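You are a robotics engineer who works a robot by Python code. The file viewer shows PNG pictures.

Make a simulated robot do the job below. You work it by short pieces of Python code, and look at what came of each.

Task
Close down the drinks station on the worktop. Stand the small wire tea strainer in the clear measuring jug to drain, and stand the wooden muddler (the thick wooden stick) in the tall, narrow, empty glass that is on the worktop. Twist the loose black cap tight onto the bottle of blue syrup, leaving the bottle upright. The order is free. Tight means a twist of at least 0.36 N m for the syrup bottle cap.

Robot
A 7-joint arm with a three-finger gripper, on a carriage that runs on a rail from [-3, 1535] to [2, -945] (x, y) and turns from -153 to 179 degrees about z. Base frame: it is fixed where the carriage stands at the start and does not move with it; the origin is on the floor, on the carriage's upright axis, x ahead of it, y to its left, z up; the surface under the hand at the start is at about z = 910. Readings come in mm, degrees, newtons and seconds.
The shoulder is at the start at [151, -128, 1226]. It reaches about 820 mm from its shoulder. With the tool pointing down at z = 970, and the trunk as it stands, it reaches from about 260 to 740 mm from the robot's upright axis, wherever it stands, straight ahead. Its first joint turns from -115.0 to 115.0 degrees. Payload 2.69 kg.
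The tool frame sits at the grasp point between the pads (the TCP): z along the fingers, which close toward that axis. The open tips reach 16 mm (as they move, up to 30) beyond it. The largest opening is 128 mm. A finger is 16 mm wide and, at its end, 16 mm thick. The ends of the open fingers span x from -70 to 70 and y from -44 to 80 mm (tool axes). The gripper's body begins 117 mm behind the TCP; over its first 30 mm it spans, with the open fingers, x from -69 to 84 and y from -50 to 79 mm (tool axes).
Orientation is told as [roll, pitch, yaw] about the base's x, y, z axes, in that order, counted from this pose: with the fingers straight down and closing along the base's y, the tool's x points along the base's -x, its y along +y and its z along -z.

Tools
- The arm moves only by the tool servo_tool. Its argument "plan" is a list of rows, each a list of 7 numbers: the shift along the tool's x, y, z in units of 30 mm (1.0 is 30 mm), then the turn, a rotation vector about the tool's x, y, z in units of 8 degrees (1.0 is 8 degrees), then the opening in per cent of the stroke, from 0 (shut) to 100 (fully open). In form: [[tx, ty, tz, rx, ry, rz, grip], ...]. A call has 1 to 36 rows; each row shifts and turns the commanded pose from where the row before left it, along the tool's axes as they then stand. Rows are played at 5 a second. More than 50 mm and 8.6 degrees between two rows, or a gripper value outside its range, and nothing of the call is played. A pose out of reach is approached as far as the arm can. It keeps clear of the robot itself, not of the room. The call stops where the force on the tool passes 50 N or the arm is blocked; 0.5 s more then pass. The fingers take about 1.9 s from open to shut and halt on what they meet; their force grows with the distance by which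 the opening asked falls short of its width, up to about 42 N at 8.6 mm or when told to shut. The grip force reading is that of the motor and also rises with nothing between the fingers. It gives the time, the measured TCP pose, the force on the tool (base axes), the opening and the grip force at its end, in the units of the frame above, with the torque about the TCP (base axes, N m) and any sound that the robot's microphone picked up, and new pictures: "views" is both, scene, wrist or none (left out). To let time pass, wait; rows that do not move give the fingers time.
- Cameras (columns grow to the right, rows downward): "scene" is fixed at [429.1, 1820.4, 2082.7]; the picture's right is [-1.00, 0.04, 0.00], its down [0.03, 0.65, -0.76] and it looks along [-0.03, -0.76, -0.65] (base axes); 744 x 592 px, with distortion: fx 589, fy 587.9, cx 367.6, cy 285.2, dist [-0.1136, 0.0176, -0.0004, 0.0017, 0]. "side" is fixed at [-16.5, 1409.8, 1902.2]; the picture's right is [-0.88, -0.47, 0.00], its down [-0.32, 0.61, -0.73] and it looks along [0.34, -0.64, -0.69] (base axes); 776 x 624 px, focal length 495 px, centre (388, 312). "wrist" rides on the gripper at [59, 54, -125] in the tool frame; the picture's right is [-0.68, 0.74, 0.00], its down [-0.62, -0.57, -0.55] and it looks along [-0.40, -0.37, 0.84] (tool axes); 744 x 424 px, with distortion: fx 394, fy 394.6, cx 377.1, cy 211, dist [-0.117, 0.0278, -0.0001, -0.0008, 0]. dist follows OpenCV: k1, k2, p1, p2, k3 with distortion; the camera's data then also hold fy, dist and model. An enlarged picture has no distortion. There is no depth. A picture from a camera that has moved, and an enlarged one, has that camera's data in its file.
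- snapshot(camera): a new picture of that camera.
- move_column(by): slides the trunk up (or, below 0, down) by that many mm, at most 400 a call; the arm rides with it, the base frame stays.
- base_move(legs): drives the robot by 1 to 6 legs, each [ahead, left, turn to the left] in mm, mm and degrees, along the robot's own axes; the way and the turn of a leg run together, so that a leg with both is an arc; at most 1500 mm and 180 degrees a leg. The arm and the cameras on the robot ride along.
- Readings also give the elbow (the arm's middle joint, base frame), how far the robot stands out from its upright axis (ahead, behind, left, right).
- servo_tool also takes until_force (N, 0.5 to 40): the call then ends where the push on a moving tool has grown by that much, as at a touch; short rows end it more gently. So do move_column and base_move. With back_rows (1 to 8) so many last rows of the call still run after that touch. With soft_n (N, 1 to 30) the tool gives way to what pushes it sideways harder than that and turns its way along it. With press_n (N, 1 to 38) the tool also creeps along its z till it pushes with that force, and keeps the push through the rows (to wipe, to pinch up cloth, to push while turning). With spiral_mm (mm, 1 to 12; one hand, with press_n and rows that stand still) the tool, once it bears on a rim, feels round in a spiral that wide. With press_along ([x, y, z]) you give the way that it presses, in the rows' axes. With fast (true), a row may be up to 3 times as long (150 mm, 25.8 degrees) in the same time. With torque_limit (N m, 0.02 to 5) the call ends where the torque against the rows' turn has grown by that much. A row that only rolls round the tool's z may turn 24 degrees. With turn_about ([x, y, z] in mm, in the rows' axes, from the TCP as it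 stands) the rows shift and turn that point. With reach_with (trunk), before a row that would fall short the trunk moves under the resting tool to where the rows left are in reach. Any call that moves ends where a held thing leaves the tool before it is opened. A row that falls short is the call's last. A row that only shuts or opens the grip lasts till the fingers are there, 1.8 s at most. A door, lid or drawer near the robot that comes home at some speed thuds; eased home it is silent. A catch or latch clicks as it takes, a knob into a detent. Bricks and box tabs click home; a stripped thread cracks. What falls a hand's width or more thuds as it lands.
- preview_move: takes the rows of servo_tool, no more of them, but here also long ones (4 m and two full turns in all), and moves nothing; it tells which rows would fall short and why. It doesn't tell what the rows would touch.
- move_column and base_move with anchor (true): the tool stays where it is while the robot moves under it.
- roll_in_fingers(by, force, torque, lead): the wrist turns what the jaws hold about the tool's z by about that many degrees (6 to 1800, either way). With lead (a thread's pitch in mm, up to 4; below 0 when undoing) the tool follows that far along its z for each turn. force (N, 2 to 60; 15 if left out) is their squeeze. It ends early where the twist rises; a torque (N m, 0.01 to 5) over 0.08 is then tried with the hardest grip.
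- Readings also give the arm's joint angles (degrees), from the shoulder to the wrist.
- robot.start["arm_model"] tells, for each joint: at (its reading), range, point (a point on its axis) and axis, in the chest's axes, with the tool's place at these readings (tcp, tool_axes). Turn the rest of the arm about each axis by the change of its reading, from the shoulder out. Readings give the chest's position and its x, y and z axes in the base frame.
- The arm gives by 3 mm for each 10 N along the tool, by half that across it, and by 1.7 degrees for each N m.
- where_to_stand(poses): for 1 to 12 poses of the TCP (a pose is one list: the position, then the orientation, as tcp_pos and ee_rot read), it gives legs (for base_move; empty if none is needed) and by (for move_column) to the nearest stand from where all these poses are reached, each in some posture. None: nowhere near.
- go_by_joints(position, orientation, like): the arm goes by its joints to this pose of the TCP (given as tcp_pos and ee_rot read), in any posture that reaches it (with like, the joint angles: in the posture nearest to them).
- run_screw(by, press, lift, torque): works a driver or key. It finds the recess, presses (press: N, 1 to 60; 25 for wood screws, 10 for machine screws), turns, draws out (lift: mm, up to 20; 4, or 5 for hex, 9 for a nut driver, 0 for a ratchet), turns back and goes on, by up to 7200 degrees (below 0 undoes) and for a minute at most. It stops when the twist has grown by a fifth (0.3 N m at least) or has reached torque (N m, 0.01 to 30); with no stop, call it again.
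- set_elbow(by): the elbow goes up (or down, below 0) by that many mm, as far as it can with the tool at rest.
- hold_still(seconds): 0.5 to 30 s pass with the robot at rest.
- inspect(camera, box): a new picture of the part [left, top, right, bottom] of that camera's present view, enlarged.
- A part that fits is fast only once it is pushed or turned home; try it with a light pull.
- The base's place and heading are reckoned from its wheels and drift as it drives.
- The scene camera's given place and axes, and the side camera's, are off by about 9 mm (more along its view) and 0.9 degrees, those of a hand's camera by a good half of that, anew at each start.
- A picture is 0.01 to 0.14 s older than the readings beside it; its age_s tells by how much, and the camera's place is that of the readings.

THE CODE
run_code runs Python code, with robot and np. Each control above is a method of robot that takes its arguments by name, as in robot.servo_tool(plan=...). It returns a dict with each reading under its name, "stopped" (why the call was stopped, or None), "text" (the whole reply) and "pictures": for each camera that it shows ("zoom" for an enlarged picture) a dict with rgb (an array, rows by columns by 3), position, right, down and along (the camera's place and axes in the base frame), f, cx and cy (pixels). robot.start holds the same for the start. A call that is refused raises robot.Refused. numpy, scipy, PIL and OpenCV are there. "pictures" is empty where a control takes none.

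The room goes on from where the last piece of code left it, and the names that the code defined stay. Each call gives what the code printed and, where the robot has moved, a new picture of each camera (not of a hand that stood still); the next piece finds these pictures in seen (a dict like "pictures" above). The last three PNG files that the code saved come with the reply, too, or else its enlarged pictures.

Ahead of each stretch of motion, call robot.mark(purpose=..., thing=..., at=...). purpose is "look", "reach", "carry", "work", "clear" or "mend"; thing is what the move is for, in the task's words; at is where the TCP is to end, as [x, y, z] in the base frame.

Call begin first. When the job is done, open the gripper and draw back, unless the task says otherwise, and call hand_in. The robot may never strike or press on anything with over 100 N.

Request:
begin()

```text
The code runs in /workdir/runs/start0.
t: 0.0
tcp_pos: [322.5, -280.7, 1338.9]
ee_rot: [0.1, 0.1, 0.0]
ft_force: [0.1, 0.5, -0.4]
ft_torque: [0.0, -0.05, 0.02]
gripper_width: 127.9
grasp_force: 0.0
joint angles: [54.7, -13.1, -5.1, 82.9, -45.7, 128.0, -87.3]
elbow: [156.7, -132.8, 1531.0]
trunk travel left (down, up): [-863.0, 127.0]
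robot x, y, heading: [-3.1, -0.6, 0.0]
stands out: [403.0, 219.0, 1745.0, 1156.0]
chest position: [0.1, 0.3, 1246.8]
chest axes: [[1.0, 0.0, 0.0], [0.0, 1.0, 0.0], [0.0, 0.0, 1.0]]
at 0 s; pictures: scene, wrist, side
```

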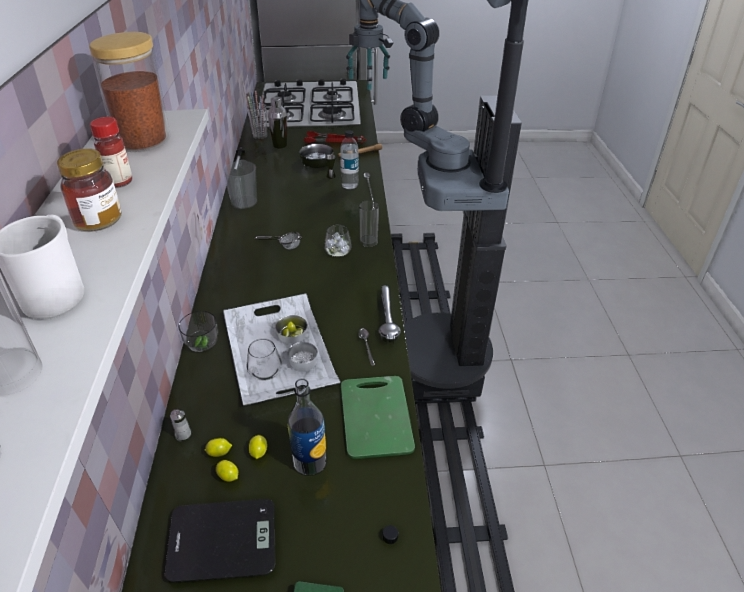

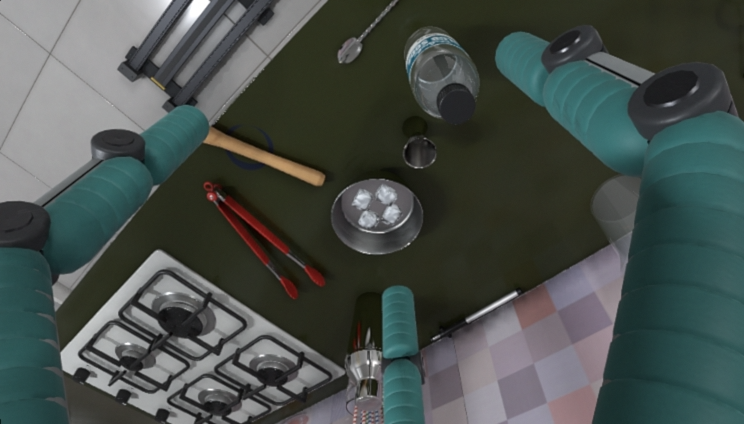

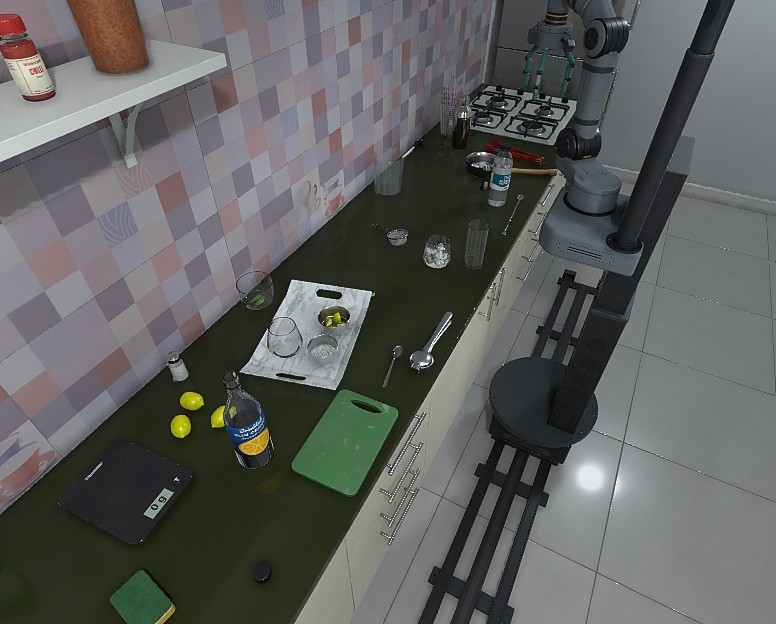

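```python
import json
print(robot.start.keys())
for k,v in robot.start.items():
    if k not in('pictures',): print(k, v)
for c,p in robot.start['pictures'].items():
    print(c,{k:(v if k!='rgb' else v.shape) for k,v in p.items()})
print([m for m in dir(robot) if not m.startswith('_')])
```

```text
dict_keys(['stopped', 'text', 't', 'tcp_pos', 'ee_rot', 'ft_force', 'ft_torque', 'gripper_width', 'grasp_force', 'joint angles', 'elbow', 'trunk travel left (down, up)', 'robot x, y, heading', 'stands out', 'chest position', 'chest axes', 'pictures', 'arm_model'])
stopped None
text t: 0.0
tcp_pos: [322.5, -280.7, 1338.9]
ee_rot: [0.1, 0.1, 0.0]
ft_force: [0.1, 0.5, -0.4]
ft_torque: [0.0, -0.05, 0.02]
gripper_width: 127.9
grasp_force: 0.0
joint angles: [54.7, -13.1, -5.1, 82.9, -45.7, 128.0, -87.3]
elbow: [156.7, -132.8, 1531.0]
trunk travel left (down, up): [-863.0, 127.0]
robot x, y, heading: [-3.1, -0.6, 0.0]
stands out: [403.0, 219.0, 1745.0, 1156.0]
chest position: [0.1, 0.3, 1246.8]
chest axes: [[1.0, 0.0, 0.0], [0.0, 1.0, 0.0], [0.0, 0.0, 1.0]]
t 0.0
tcp_pos [322.5, -280.7, 1338.9]
ee_rot [0.1, 0.1, 0.0]
ft_force [0.1, 0.5, -0.4]
ft_torque [0.0, -0.05, 0.02]
gripper_width 127.9
grasp_force 0.0
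joint angles [54.7, -13.1, -5.1, 82.9, -45.7, 128.0, -87.3]
elbow [156.7, -132.8, 1531.0]
trunk travel left (down, up) [-863.0, 127.0]
robot x, y, heading [-3.1, -0.6, 0.0]
stands out [403.0, 219.0, 1745.0, 1156.0]
chest position [0.1, 0.3, 1246.8]
chest axes [[1.0, 0.0, 0.0], [0.0, 1.0, 0.0], [0.0, 0.0, 1.0]]
arm_model {'at': [54.73, -13.12, -5.14, 82.93, -45.7, 127.99, -87.32], 'range': [[-112.0, 112.0], [-135.0, 135.0], [-18.0, 155.0], [2.0, 147.0], [-164.0, 164.0], [-164.0, 164.0], [-172.0, 172.0]], 'point': [[60.0, 0.0, -100.0], [150.7, -128.2, -20.0], [150.7, -128.2, 0.0], [157.5, -134.3, 289.2], [206.5, -177.8, 339.3], [322.3, -280.7, 372.8], [322.3, -280.7, 302.8]], 'axis': [[0.0, 0.0, -1.0], [0.0, 0.0, -1.0], [0.6641, 0.7476, 0.0], [0.6641, 0.7476, 0.0], [0.7307, -0.6491, 0.2116], [0.8652, 0.0404, -0.4998], [0.0004, 0.0, -1.0]], 'slides': [False, False, False, False, False, False, False], 'tcp': [322.4, -280.7, 92.8], 'tool_axes': [[-1.0, 0.0002, -0.0004], [0.0002, 1.0, 0.0], [0.0004, 0.0, -1.0]]}
scene {'position': array([ 429.1, 1820.4, 2082.7]), 'right': array([-0.9992,  0.0395,  0.    ]), 'down': array([ 0.0256,  0.6463, -0.7626]), 'along': array([-0.0302, -0.762 , -0.6468]), 'f': 589.0, 'cx': 367.6, 'cy': 285.2, 'fy': 587.9, 'dist': array([-0.1136,  0.0176, -0.0004,  0.0017,  0.    ]), 'model': 'radial', 'age_s': 0.105, 'rgb': (592, 744, 3)}
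wrist {'position': array([ 261.9, -225.7, 1463.9]), 'right': array([ 0.6769,  0.7362, -0.0017]), 'down': array([ 0.616 , -0.5651,  0.5489]), 'along': array([ 0.4031, -0.3725, -0.836 ]), 'f': 394.0, 'cx': 377.1, 'cy': 211.0, 'fy': 394.6, 'dist': array([-1.17e-01,  2.78e-02, -1.00e-04, -8.00e-04,  0.00e+00]), 'model': 'radial', 'age_s': 0.025, 'rgb': (424, 744, 3)}
side {'position': array([ -16.5, 1409.8, 1902.2]), 'right': array([-0.8836, -0.4682,  0.    ]), 'down': array([-0.3209,  0.6057, -0.7281]), 'along': array([ 0.3409, -0.6434, -0.6855]), 'f': 495.4, 'cx': 388.0, 'cy': 312.0, 'age_s': 0.099, 'rgb': (624, 776, 3)}
['Refused', 'start']
at 0 s; pictures: none, as the robot has not moved
```

```python
from PIL import Image
import cv2
Z={}
def insp(name,cam,box,save=True):
    r=robot.inspect(camera=cam,box=box)
    p=r['pictures']['zoom']; Z[name]=p
    if save: Image.fromarray(p['rgb']).save(name+'.png')
    print(name,p['rgb'].shape,{k:v for k,v in p.items() if k!='rgb'})
    return p
insp('s_mid','scene',[215,140,400,280])
insp('d_mid','side',[360,135,545,285])
insp('s_near','scene',[260,365,440,560])
```

```text
s_mid (590, 744, 3) {'position': array([ 429.1, 1820.4, 2082.7]), 'right': array([-0.9992,  0.0395,  0.    ]), 'down': array([ 0.0256,  0.6463, -0.7626]), 'along': array([-0.0302, -0.762 , -0.6468]), 'f': 2335.7, 'cx': 614.9, 'cy': 598.1, 'age_s': 0.105}
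d_mid (624, 776, 3) {'position': array([ -16.5, 1409.8, 1902.2]), 'right': array([-0.8836, -0.4682,  0.    ]), 'down': array([-0.3209,  0.6057, -0.7281]), 'along': array([ 0.3409, -0.6434, -0.6855]), 'f': 2060.8, 'cx': 119.7, 'cy': 736.3, 'age_s': 0.099}
s_near (590, 744, 3) {'position': array([ 429.1, 1820.4, 2082.7]), 'right': array([-0.9992,  0.0395,  0.    ]), 'down': array([ 0.0256,  0.6463, -0.7626]), 'along': array([-0.0302, -0.762 , -0.6468]), 'f': 1705.4, 'cx': 425.6, 'cy': -232.1, 'age_s': 0.105}
at 0 s; pictures: s_mid.png, d_mid.png, s_near.png
```

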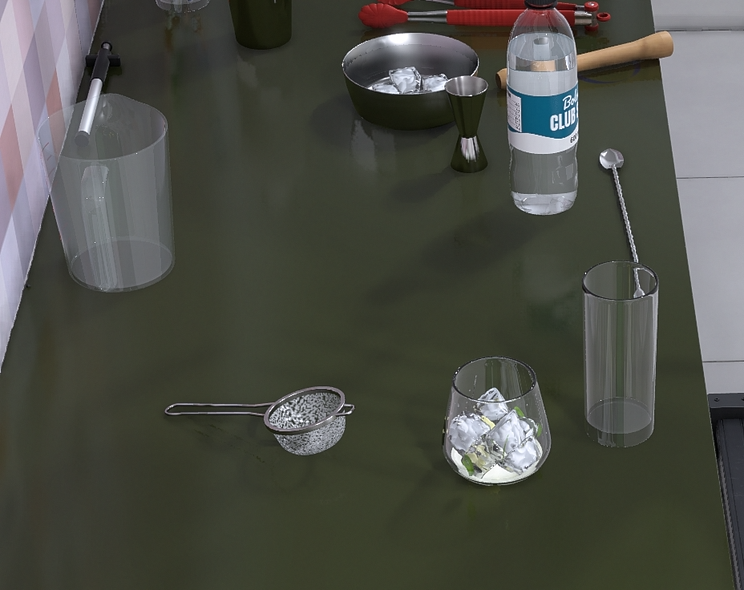

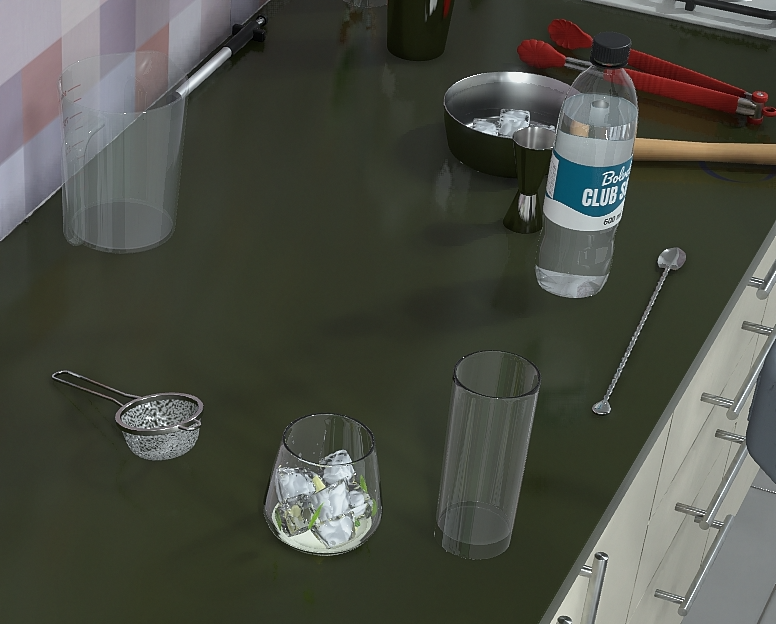

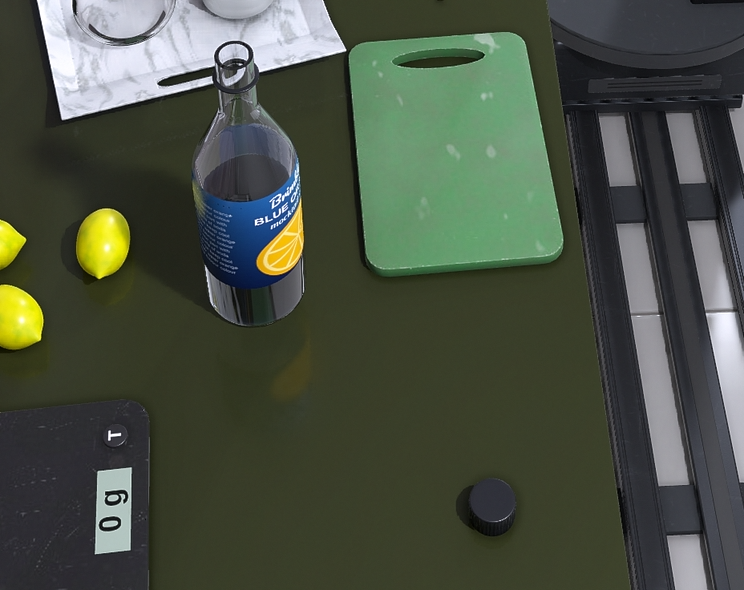

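```python
insp('s_bot','scene',[248,372,372,482])
insp('d_bot','side',[185,365,315,475])
insp('s_cap','scene',[350,500,430,565])
```

```text
s_bot (590, 744, 3) {'position': array([ 429.1, 1820.4, 2082.7]), 'right': array([-0.9992,  0.0395,  0.    ]), 'down': array([ 0.0256,  0.6463, -0.7626]), 'along': array([-0.0302, -0.762 , -0.6468]), 'f': 3054.6, 'cx': 676.9, 'cy': -452.3, 'age_s': 0.105}
d_bot (624, 776, 3) {'position': array([ -16.5, 1409.8, 1902.2]), 'right': array([-0.8836, -0.4682,  0.    ]), 'down': array([-0.3209,  0.6057, -0.7281]), 'along': array([ 0.3409, -0.6434, -0.6855]), 'f': 2810.1, 'cx': 1170.8, 'cy': -300.7, 'age_s': 0.099}
s_cap (590, 744, 3) {'position': array([ 429.1, 1820.4, 2082.7]), 'right': array([-0.9992,  0.0395,  0.    ]), 'down': array([ 0.0256,  0.6463, -0.7626]), 'along': array([-0.0302, -0.762 , -0.6468]), 'f': 4990.9, 'cx': 179.1, 'cy': -1853.1, 'age_s': 0.105}
at 0 s; pictures: s_bot.png, d_bot.png, s_cap.png
```

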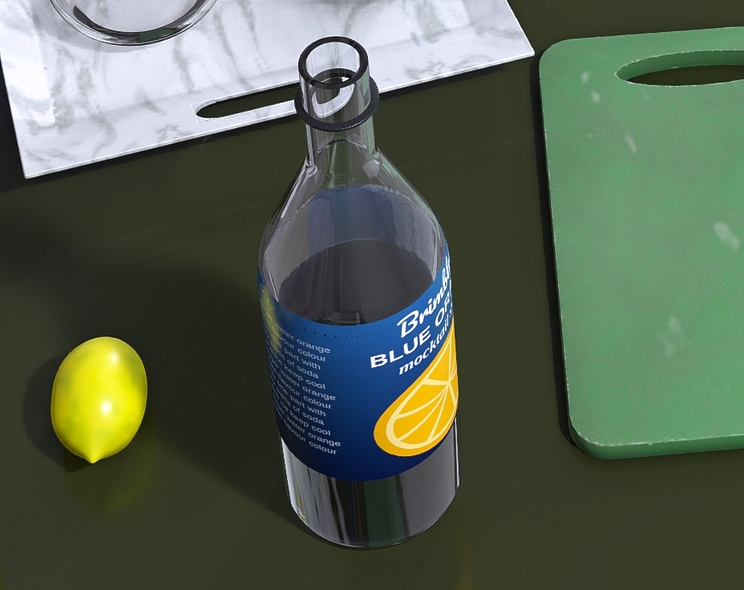

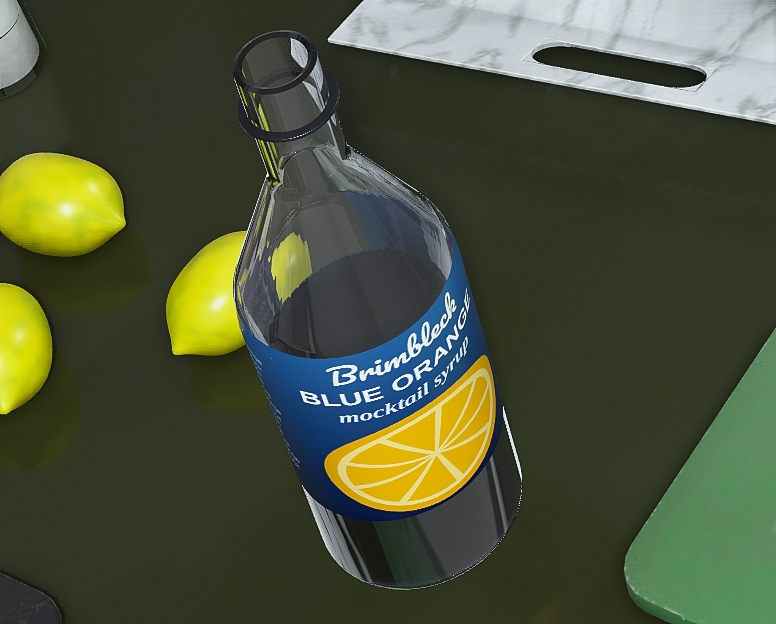

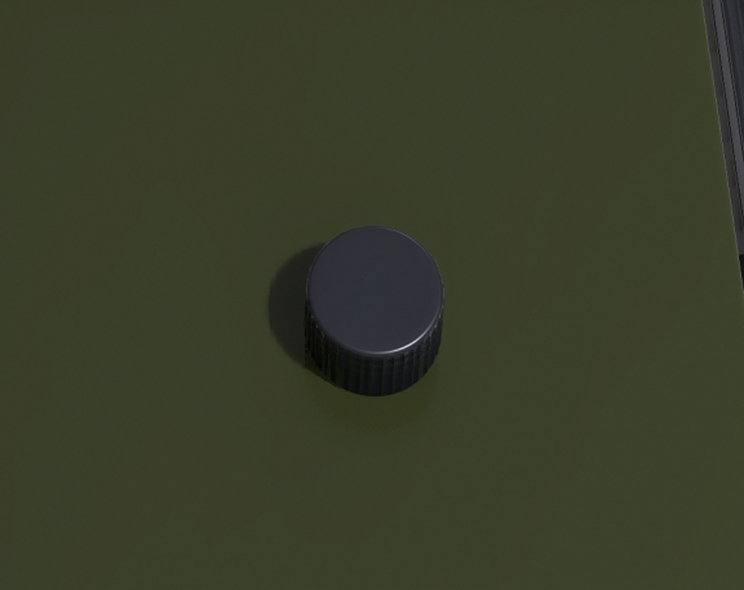

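```python
insp('d_cap','side',[222,540,302,605])
insp('s_str','scene',[240,210,320,272])
insp('d_str','side',[355,205,430,265])
```

```text
d_cap (624, 776, 3) {'position': array([ -16.5, 1409.8, 1902.2]), 'right': array([-0.8836, -0.4682,  0.    ]), 'down': array([-0.3209,  0.6057, -0.7281]), 'along': array([ 0.3409, -0.6434, -0.6855]), 'f': 4755.6, 'cx': 1597.6, 'cy': -2188.8, 'age_s': 0.099}
s_str (590, 744, 3) {'position': array([ 429.1, 1820.4, 2082.7]), 'right': array([-0.9992,  0.0395,  0.    ]), 'down': array([ 0.0256,  0.6463, -0.7626]), 'along': array([-0.0302, -0.762 , -0.6468]), 'f': 5406.0, 'cx': 1180.9, 'cy': 704.3, 'age_s': 0.105}
d_str (624, 776, 3) {'position': array([ -16.5, 1409.8, 1902.2]), 'right': array([-0.8836, -0.4682,  0.    ]), 'down': array([-0.3209,  0.6057, -0.7281]), 'along': array([ 0.3409, -0.6434, -0.6855]), 'f': 5125.5, 'cx': 341.4, 'cy': 1108.7, 'age_s': 0.099}
at 0 s; pictures: d_cap.png, s_str.png, d_str.png
```

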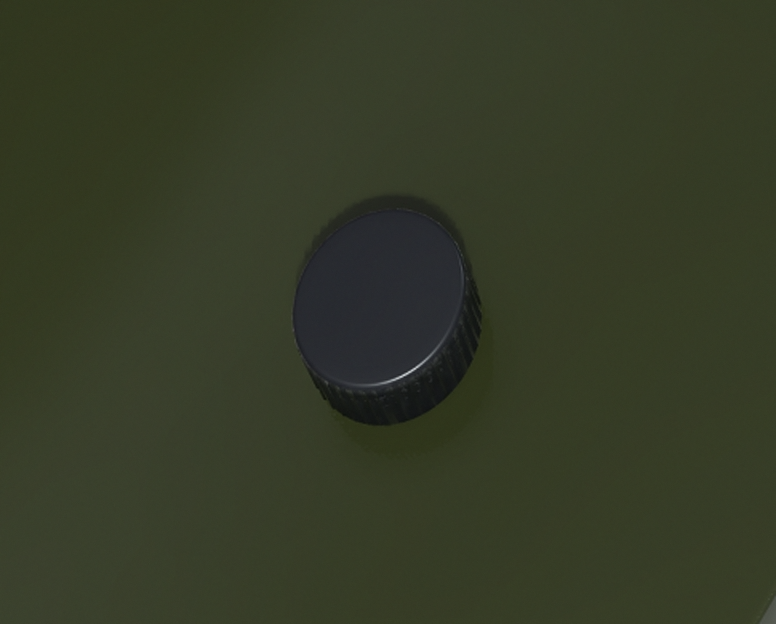

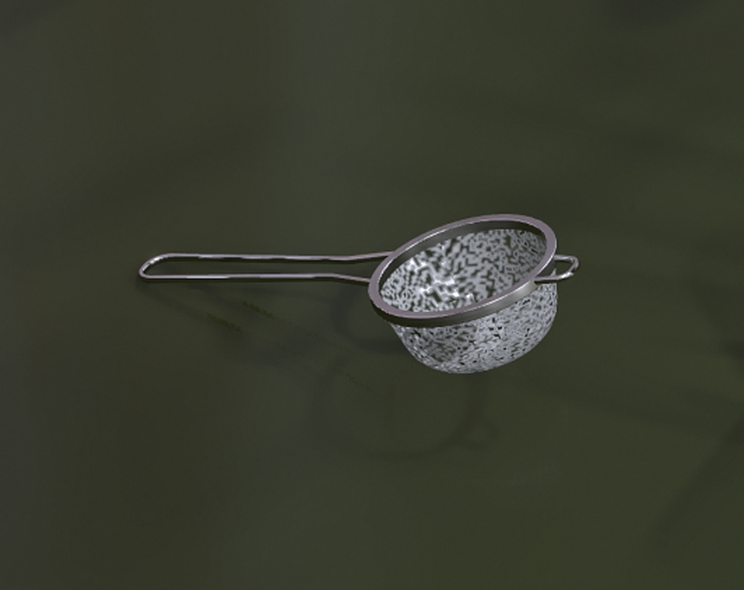

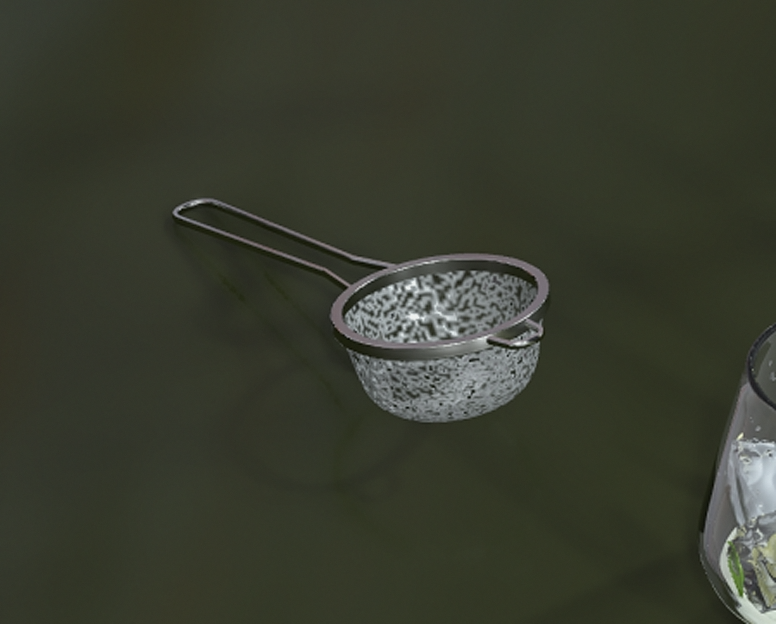

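```python
insp('s_jug','scene',[200,145,290,217])
insp('d_jug','side',[350,140,430,205])
insp('w_mud','wrist',[180,90,360,200])
```

```text
s_jug (590, 744, 3) {'position': array([ 429.1, 1820.4, 2082.7]), 'right': array([-0.9992,  0.0395,  0.    ]), 'down': array([ 0.0256,  0.6463, -0.7626]), 'along': array([-0.0302, -0.762 , -0.6468]), 'f': 4677.7, 'cx': 1359.0, 'cy': 1134.3, 'age_s': 0.105}
d_jug (624, 776, 3) {'position': array([ -16.5, 1409.8, 1902.2]), 'right': array([-0.8836, -0.4682,  0.    ]), 'down': array([-0.3209,  0.6057, -0.7281]), 'along': array([ 0.3409, -0.6434, -0.6855]), 'f': 4755.6, 'cx': 368.8, 'cy': 1651.2, 'age_s': 0.099}
w_mud (423, 744, 3) {'position': array([ 261.9, -225.7, 1463.9]), 'right': array([ 0.6769,  0.7362, -0.0017]), 'down': array([ 0.616 , -0.5651,  0.5489]), 'along': array([ 0.4031, -0.3725, -0.836 ]), 'f': 1454.6, 'cx': 781.7, 'cy': 463.7, 'age_s': 0.025}
at 0 s; pictures: s_jug.png, d_jug.png, w_mud.png
```

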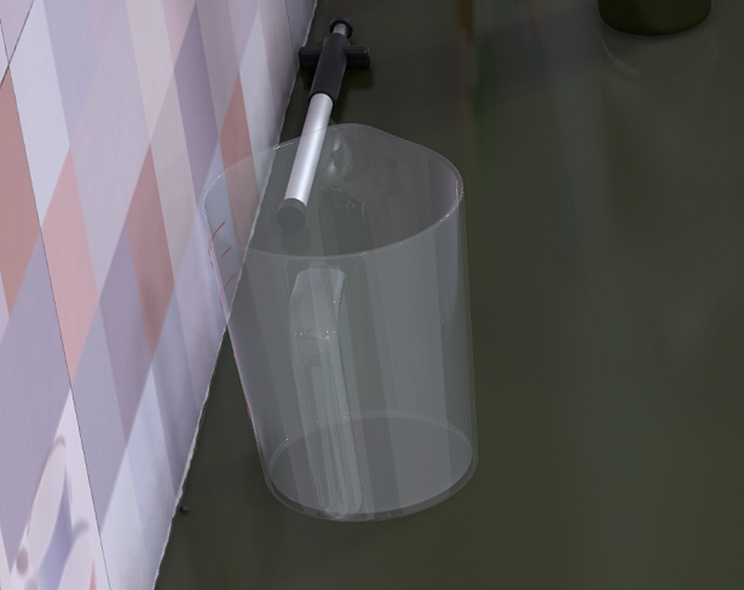

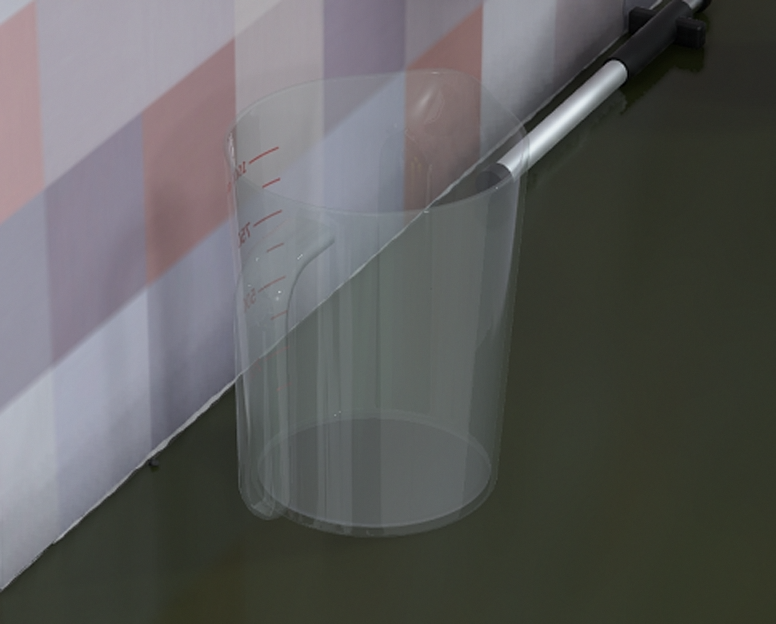

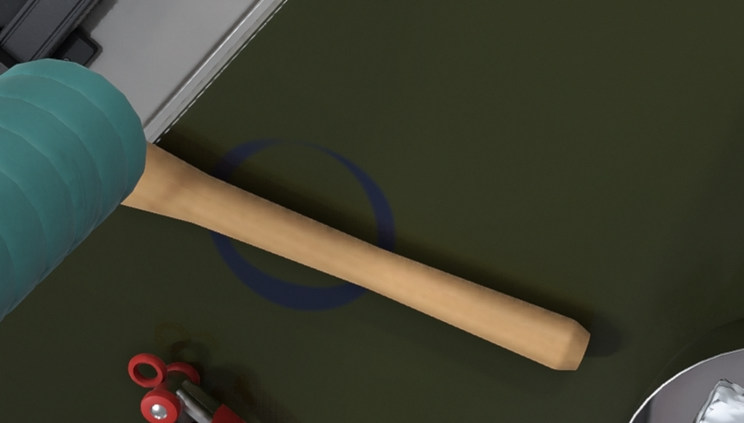

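```python
insp('s_mud','scene',[295,115,395,195])
insp('d_mud','side',[465,130,575,215])
insp('d_grip','side',[490,0,620,110])
```

```text
s_mud (590, 744, 3) {'position': array([ 429.1, 1820.4, 2082.7]), 'right': array([-0.9992,  0.0395,  0.    ]), 'down': array([ 0.0256,  0.6463, -0.7626]), 'along': array([-0.0302, -0.762 , -0.6468]), 'f': 4244.5, 'cx': 537.5, 'cy': 1242.6, 'age_s': 0.105}
d_mud (624, 776, 3) {'position': array([ -16.5, 1409.8, 1902.2]), 'right': array([-0.8836, -0.4682,  0.    ]), 'down': array([-0.3209,  0.6057, -0.7281]), 'along': array([ 0.3409, -0.6434, -0.6855]), 'f': 3494.7, 'cx': -543.2, 'cy': 1296.1, 'age_s': 0.099}
d_grip (624, 776, 3) {'position': array([ -16.5, 1409.8, 1902.2]), 'right': array([-0.8836, -0.4682,  0.    ]), 'down': array([-0.3209,  0.6057, -0.7281]), 'along': array([ 0.3409, -0.6434, -0.6855]), 'f': 2810.1, 'cx': -559.3, 'cy': 1769.9, 'age_s': 0.099}
at 0 s; pictures: s_mud.png, d_mud.png, d_grip.png
```

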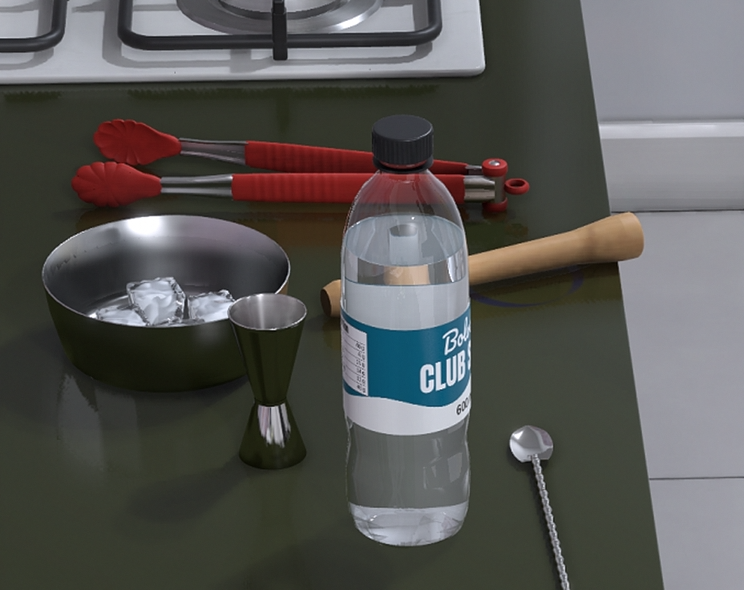

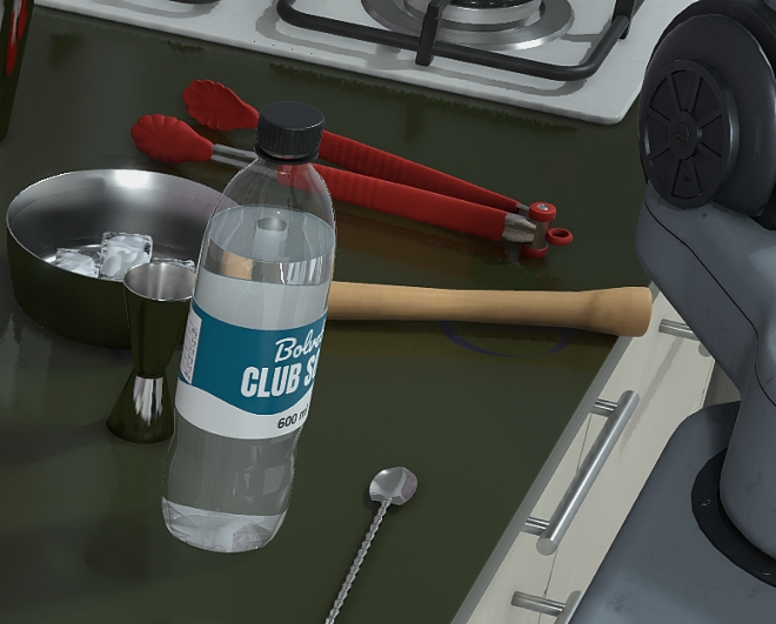

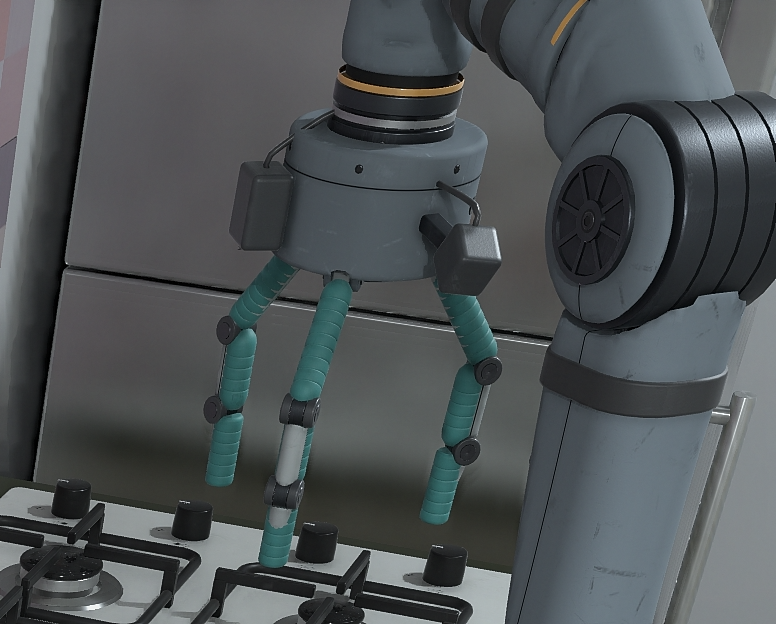

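```python
insp('s_gl','scene',[320,188,410,260])
insp('d_gl','side',[430,205,520,277])
insp('s_grip','scene',[305,0,435,105])
```

```text
s_gl (590, 744, 3) {'position': array([ 429.1, 1820.4, 2082.7]), 'right': array([-0.9992,  0.0395,  0.    ]), 'down': array([ 0.0256,  0.6463, -0.7626]), 'along': array([-0.0302, -0.762 , -0.6468]), 'f': 4789.7, 'cx': 393.5, 'cy': 795.1, 'age_s': 0.105}
d_gl (624, 776, 3) {'position': array([ -16.5, 1409.8, 1902.2]), 'right': array([-0.8836, -0.4682,  0.    ]), 'down': array([-0.3209,  0.6057, -0.7281]), 'along': array([ 0.3409, -0.6434, -0.6855]), 'f': 4271.3, 'cx': -362.1, 'cy': 924.2, 'age_s': 0.099}
s_grip (590, 744, 3) {'position': array([ 429.1, 1820.4, 2082.7]), 'right': array([-0.9992,  0.0395,  0.    ]), 'down': array([ 0.0256,  0.6463, -0.7626]), 'along': array([-0.0302, -0.762 , -0.6468]), 'f': 3114.7, 'cx': 360.3, 'cy': 1554.6, 'age_s': 0.105}
at 0 s; pictures: s_gl.png, d_gl.png, s_grip.png
```

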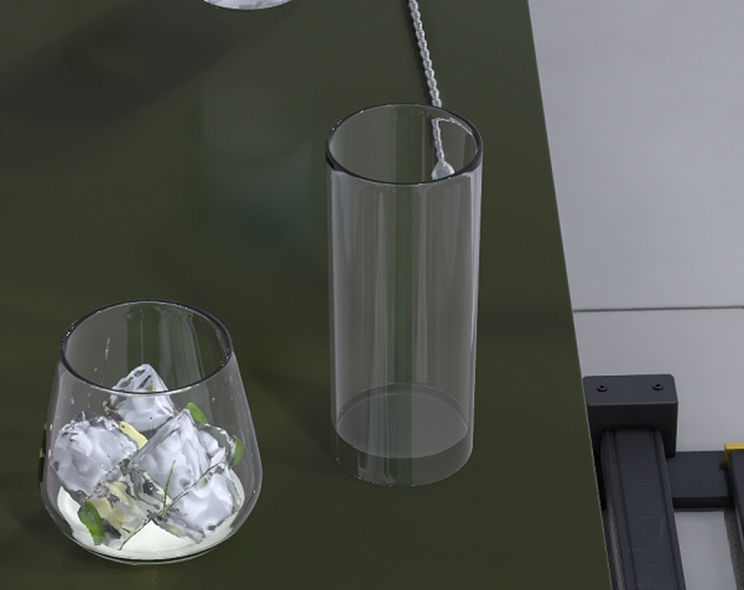

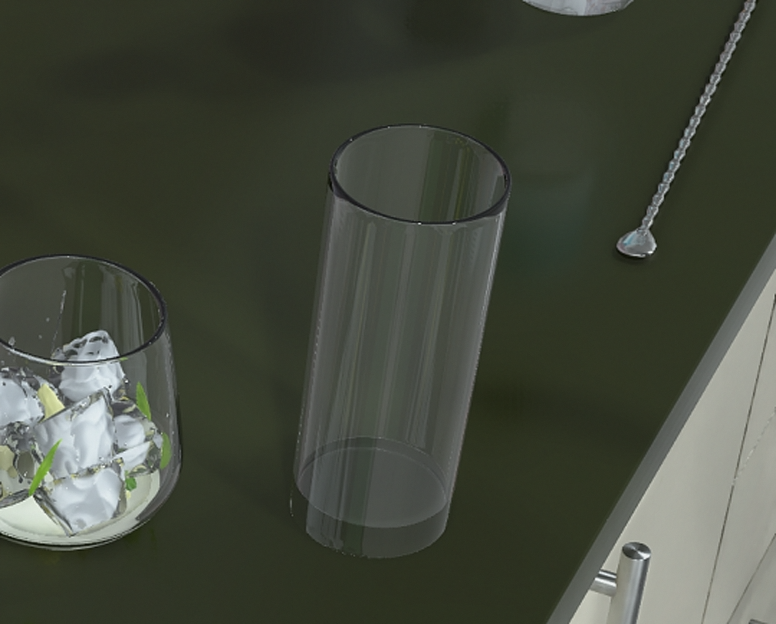

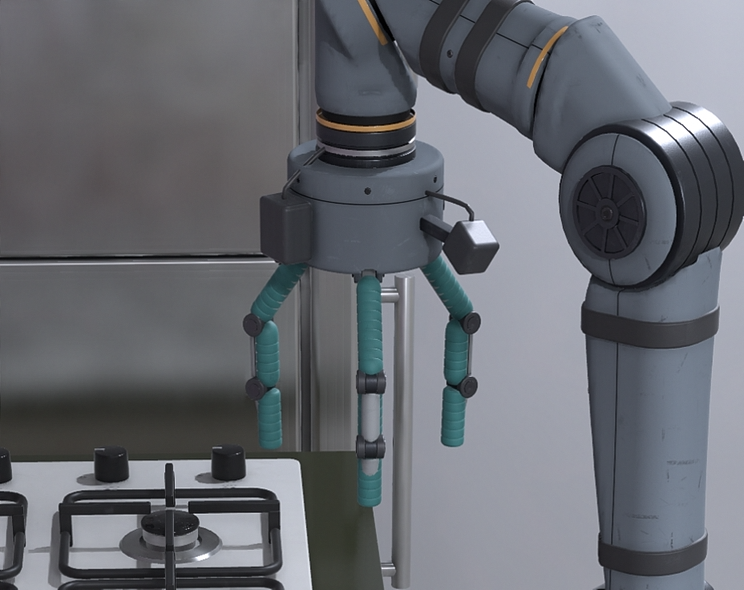

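```python
from scipy.spatial.transform import Rotation as Rot, Slerp
from scipy.optimize import least_squares
np.set_printoptions(precision=2,suppress=True,linewidth=160)
def camR(p): 
    M=np.array([p['right'],p['down'],p['along']]).T
    u,s,vt=np.linalg.svd(M); return u@vt
def norm_xy(p,uv):
    if 'dist' in p:
        K=np.array([[p['f'],0,p['cx']],[0,p.get('fy',p['f']),p['cy']],[0,0,1]])
        return cv2.undistortPointsIter(np.array([[uv]],float),K,np.array(p['dist']),None,None,(3,50,1e-9))[0,0]
    return np.array([(uv[0]-p['cx'])/p['f'],(uv[1]-p['cy'])/p['f']])
def ray(p,uv):
    x=norm_xy(p,uv); d=camR(p)@np.array([x[0],x[1],1]); return np.array(p['position'],float),d/np.linalg.norm(d)
def onz(p,uv,z):
    o,d=ray(p,uv); return o+d*(z-o[2])/d[2]
def proj(p,X):
    X=np.atleast_2d(X).astype(float)
    c=(X-p['position'])@camR(p)
    if 'dist' in p:
        K=np.array([[p['f'],0,p['cx']],[0,p.get('fy',p['f']),p['cy']],[0,0,1]])
        return cv2.projectPoints(c,np.zeros(3),np.zeros(3),K,np.array(p['dist']))[0][:,0].squeeze()
    return np.c_[p['cx']+p['f']*c[:,0]/c[:,2],p['cy']+p['f']*c[:,1]/c[:,2]].squeeze()
def tri(*obs):
    A=np.zeros((3,3));b=np.zeros(3);rs=[ray(p,uv) for p,uv in obs]
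    for o,d in rs:
        M=np.eye(3)-np.outer(d,d);A+=M;b+=M@o
    X=np.linalg.solve(A,b)
    return X,[round(float(np.linalg.norm(np.cross(X-o,d))),1) for o,d in rs]
F={'thumb':[('s_grip',(370,501)),('d_grip',(274,562))],
'fL':[('s_grip',(271,445)),('d_grip',(219,481))],
'fR':[('s_grip',(452,443)),('d_grip',(434,518))],
'bot_top':[('s_bot',(333.5,62.5)),('d_bot',(275.5,62.5))],
'cap_top':[('s_cap',(375,290)),('d_cap',(379,298))],
'str_tip':[('s_str',(139,272)),('d_str',(179,205))],
'str_hook':[('s_str',(578,264)),('d_str',(530,342))],
'str_c':[('s_str',(462,267)),('d_str',(440,300))],
'jug_bot':[('s_jug',(372,466)),('d_jug',(376,472))],
'jug_top':[('s_jug',(333,196)),('d_jug',(376,144))],
'gl_top':[('s_gl',(404.5,143.5)),('d_gl',(420,173.5))],
'gl_in':[('s_gl',(402,425)),('d_gl',(372,487))],
'soda_cap':[('s_mud',(402.5,127)),('d_mud',(291.5,113))],
'tong_pin':[('s_mud',(494,163)),('d_mud',(543,208))],
'tong_ring':[('s_mud',(516,184)),('d_mud',(560,235))],
'jigger':[('s_mud',(267.5,312)),('d_mud',(160,281))],
'mud_big':[('s_mud',(637,235)),('d_mud',(649,312))],
}
for k,v in F.items(): print(k,*tri(*[(Z[n],uv) for n,uv in v]))
insp('w_soda','wrist',[370,60,520,180])
insp('w_stove','wrist',[40,220,380,424])
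```

```text
thumb [ 336.96 -265.82 1279.6 ] [22.8, 22.8]
fL [ 401.73 -370.26 1281.29] [24.5, 24.5]
fR [ 273.15 -376.27 1278.67] [24.7, 24.7]
bot_top [ 537.01 1017.64 1149.42] [9.2, 9.2]
cap_top [ 360.91 1218.2   881.86] [7.4, 7.4]
str_tip [774.05  52.03 847.18] [21.1, 21.1]
str_hook [593.65 129.5  897.32] [17.8, 17.8]
str_c [640.47 104.91 882.05] [19.8, 19.8]
jug_bot [ 843.89 -209.75  844.73] [23.6, 23.6]
jug_top [ 839.09 -199.64 1000.8 ] [22.9, 22.9]
gl_top [357.62  87.67 997.61] [18.7, 18.7]
gl_in [359.34  80.88 845.79] [18.5, 18.5]
soda_cap [ 415.7  -312.94 1088.54] [23.8, 23.8]
tong_pin [ 353.94 -742.8   861.23] [27.9, 27.9]
tong_ring [ 339.81 -743.53  845.87] [27.9, 27.9]
jigger [ 495.99 -402.    934.39] [24.7, 24.7]
mud_big [ 265.14 -675.27  842.58] [27.7, 27.7]
w_soda (423, 744, 3) {'position': array([ 261.9, -225.7, 1463.9]), 'right': array([ 0.68,  0.74, -0.  ]), 'down': array([ 0.62, -0.57,  0.55]), 'along': array([ 0.4 , -0.37, -0.84]), 'f': 1335.4, 'cx': 133.6, 'cy': 528.2, 'age_s': 0.025}
w_stove (423, 744, 3) {'position': array([ 261.9, -225.7, 1463.9]), 'right': array([ 0.68,  0.74, -0.  ]), 'down': array([ 0.62, -0.57,  0.55]), 'along': array([ 0.4 , -0.37, -0.84]), 'f': 731.7, 'cx': 717.3, 'cy': -16.7, 'age_s': 0.025}
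at 0 s; pictures: w_soda.png, w_stove.png
```

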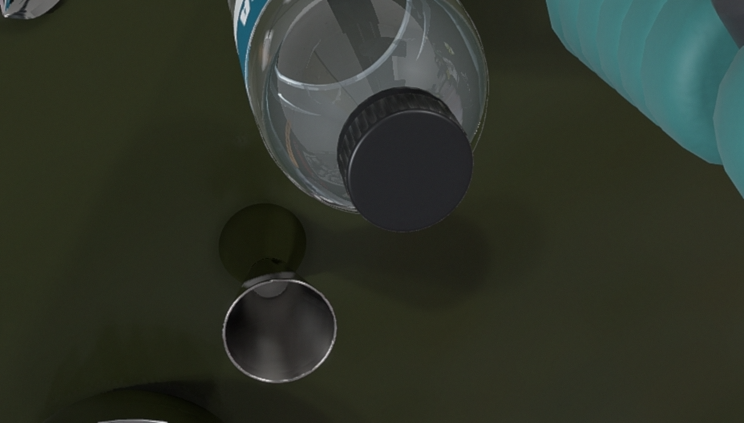

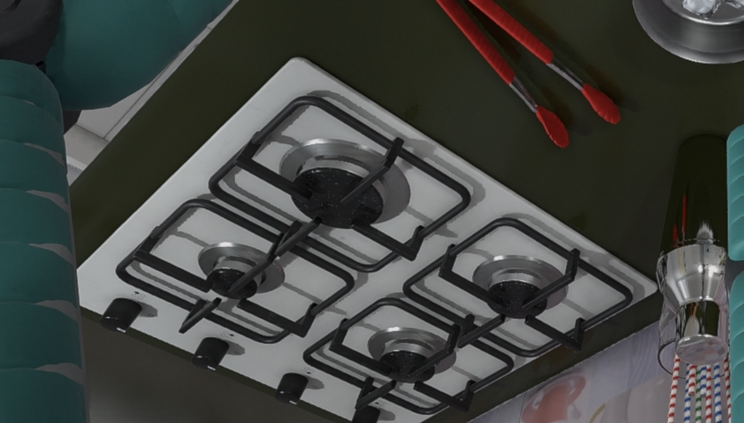

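```python
insp('s_scale','scene',[150,480,290,592])
insp('d_scale','side',[50,425,205,550])
insp('w_spoon','wrist',[290,0,440,90])
```

```text
s_scale (590, 744, 3) {'position': array([ 429.1, 1820.4, 2082.7]), 'right': array([-1.  ,  0.04,  0.  ]), 'down': array([ 0.03,  0.65, -0.76]), 'along': array([-0.03, -0.76, -0.65]), 'f': 2773.9, 'cx': 1098.2, 'cy': -933.6, 'age_s': 0.105}
d_scale (624, 776, 3) {'position': array([ -16.5, 1409.8, 1902.2]), 'right': array([-0.88, -0.47,  0.  ]), 'down': array([-0.32,  0.61, -0.73]), 'along': array([ 0.34, -0.64, -0.69]), 'f': 2472.9, 'cx': 1688.4, 'cy': -564.1, 'age_s': 0.099}
w_spoon (423, 744, 3) {'position': array([ 261.9, -225.7, 1463.9]), 'right': array([ 0.68,  0.74, -0.  ]), 'down': array([ 0.62, -0.57,  0.55]), 'along': array([ 0.4 , -0.37, -0.84]), 'f': 1722.2, 'cx': 426.8, 'cy': 957.2, 'age_s': 0.025}
at 0 s; pictures: s_scale.png, d_scale.png, w_spoon.png
```

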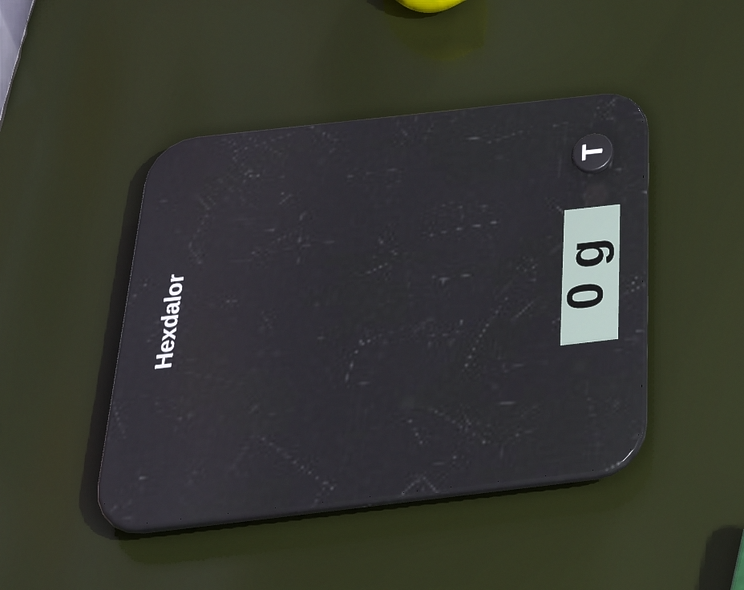

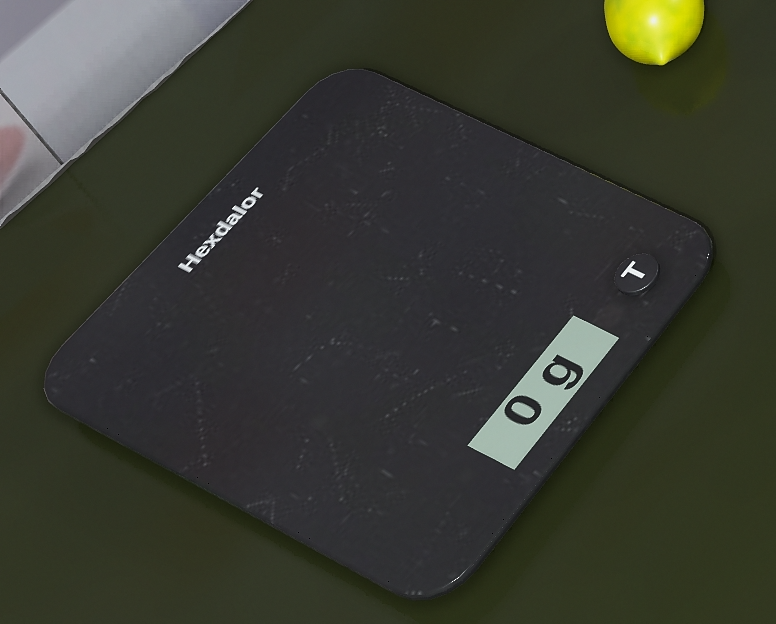

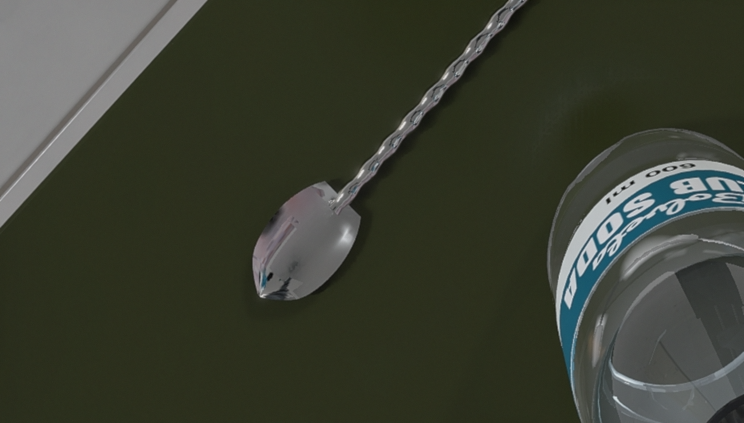

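```python
insp('s_tray','scene',[210,275,410,420])
insp('d_tray','side',[230,260,460,410])
insp('s_shelf','scene',[70,20,230,150])
```

```text
s_tray (590, 744, 3) {'position': array([ 429.1, 1820.4, 2082.7]), 'right': array([-1.  ,  0.04,  0.  ]), 'down': array([ 0.03,  0.65, -0.76]), 'along': array([-0.03, -0.76, -0.65]), 'f': 2161.0, 'cx': 587.6, 'cy': 62.3, 'age_s': 0.105}
d_tray (624, 776, 3) {'position': array([ -16.5, 1409.8, 1902.2]), 'right': array([-0.88, -0.47,  0.  ]), 'down': array([-0.32,  0.61, -0.73]), 'along': array([ 0.34, -0.64, -0.69]), 'f': 1671.4, 'cx': 533.1, 'cy': 234.4, 'age_s': 0.099}
s_shelf (590, 744, 3) {'position': array([ 429.1, 1820.4, 2082.7]), 'right': array([-1.  ,  0.04,  0.  ]), 'down': array([ 0.03,  0.65, -0.76]), 'along': array([-0.03, -0.76, -0.65]), 'f': 2414.6, 'cx': 1304.8, 'cy': 1152.3, 'age_s': 0.105}
at 0 s; pictures: s_tray.png, d_tray.png, s_shelf.png
```

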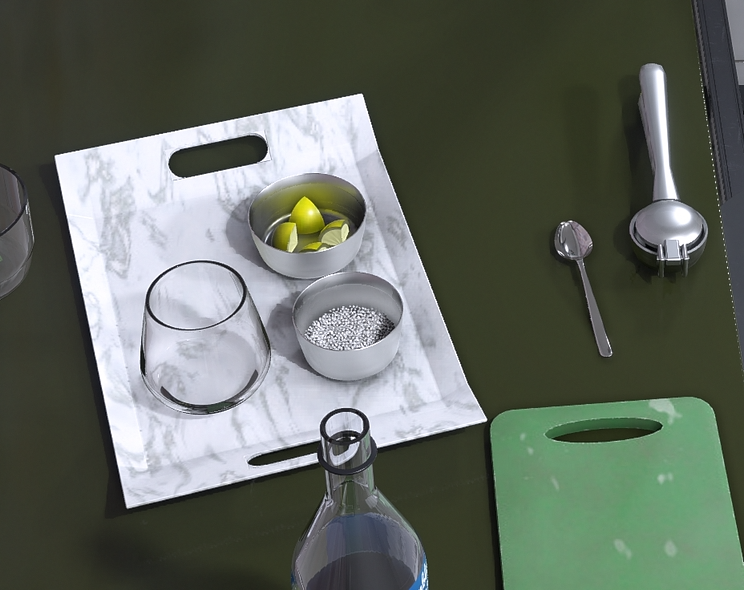

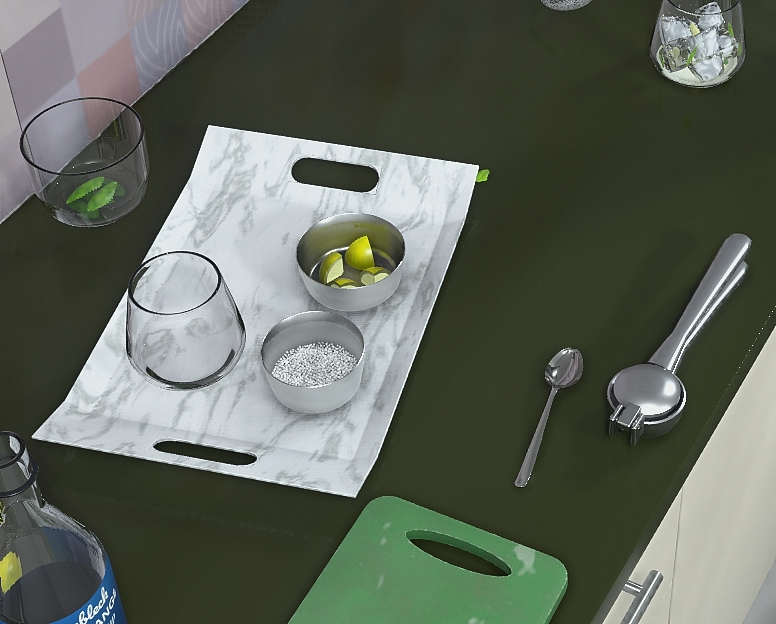

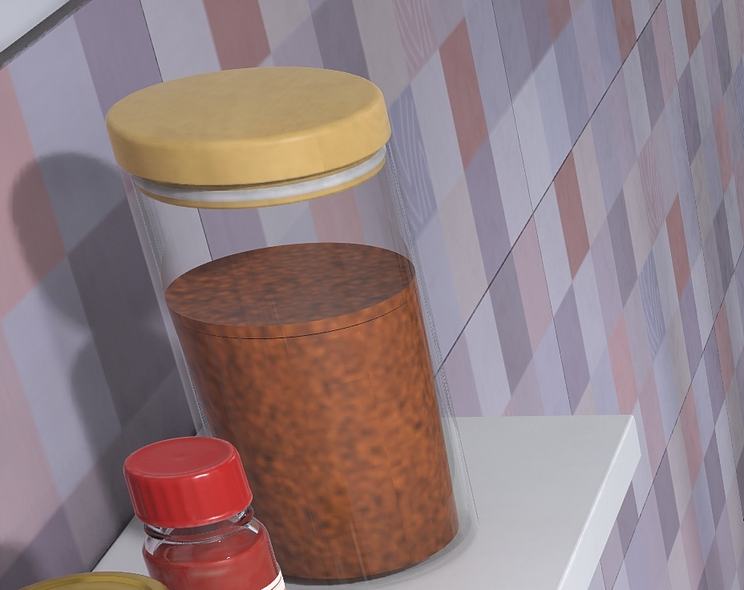

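```python
insp('d_shelf','side',[0,0,240,180])
insp('s_stove','scene',[240,60,380,160])
insp('d_stove','side',[430,65,590,175])
```

```text
d_shelf (624, 776, 3) {'position': array([ -16.5, 1409.8, 1902.2]), 'right': array([-0.88, -0.47,  0.  ]), 'down': array([-0.32,  0.61, -0.73]), 'along': array([ 0.34, -0.64, -0.69]), 'f': 1601.7, 'cx': 1254.5, 'cy': 1008.8, 'age_s': 0.099}
s_stove (590, 744, 3) {'position': array([ 429.1, 1820.4, 2082.7]), 'right': array([-1.  ,  0.04,  0.  ]), 'down': array([ 0.03,  0.65, -0.76]), 'along': array([-0.03, -0.76, -0.65]), 'f': 3060.1, 'cx': 679.4, 'cy': 1222.0, 'age_s': 0.105}
d_stove (624, 776, 3) {'position': array([ -16.5, 1409.8, 1902.2]), 'right': array([-0.88, -0.47,  0.  ]), 'down': array([-0.32,  0.61, -0.73]), 'along': array([ 0.34, -0.64, -0.69]), 'f': 2402.6, 'cx': -203.7, 'cy': 1243.2, 'age_s': 0.099}
at 0 s; pictures: d_shelf.png, s_stove.png, d_stove.png
```

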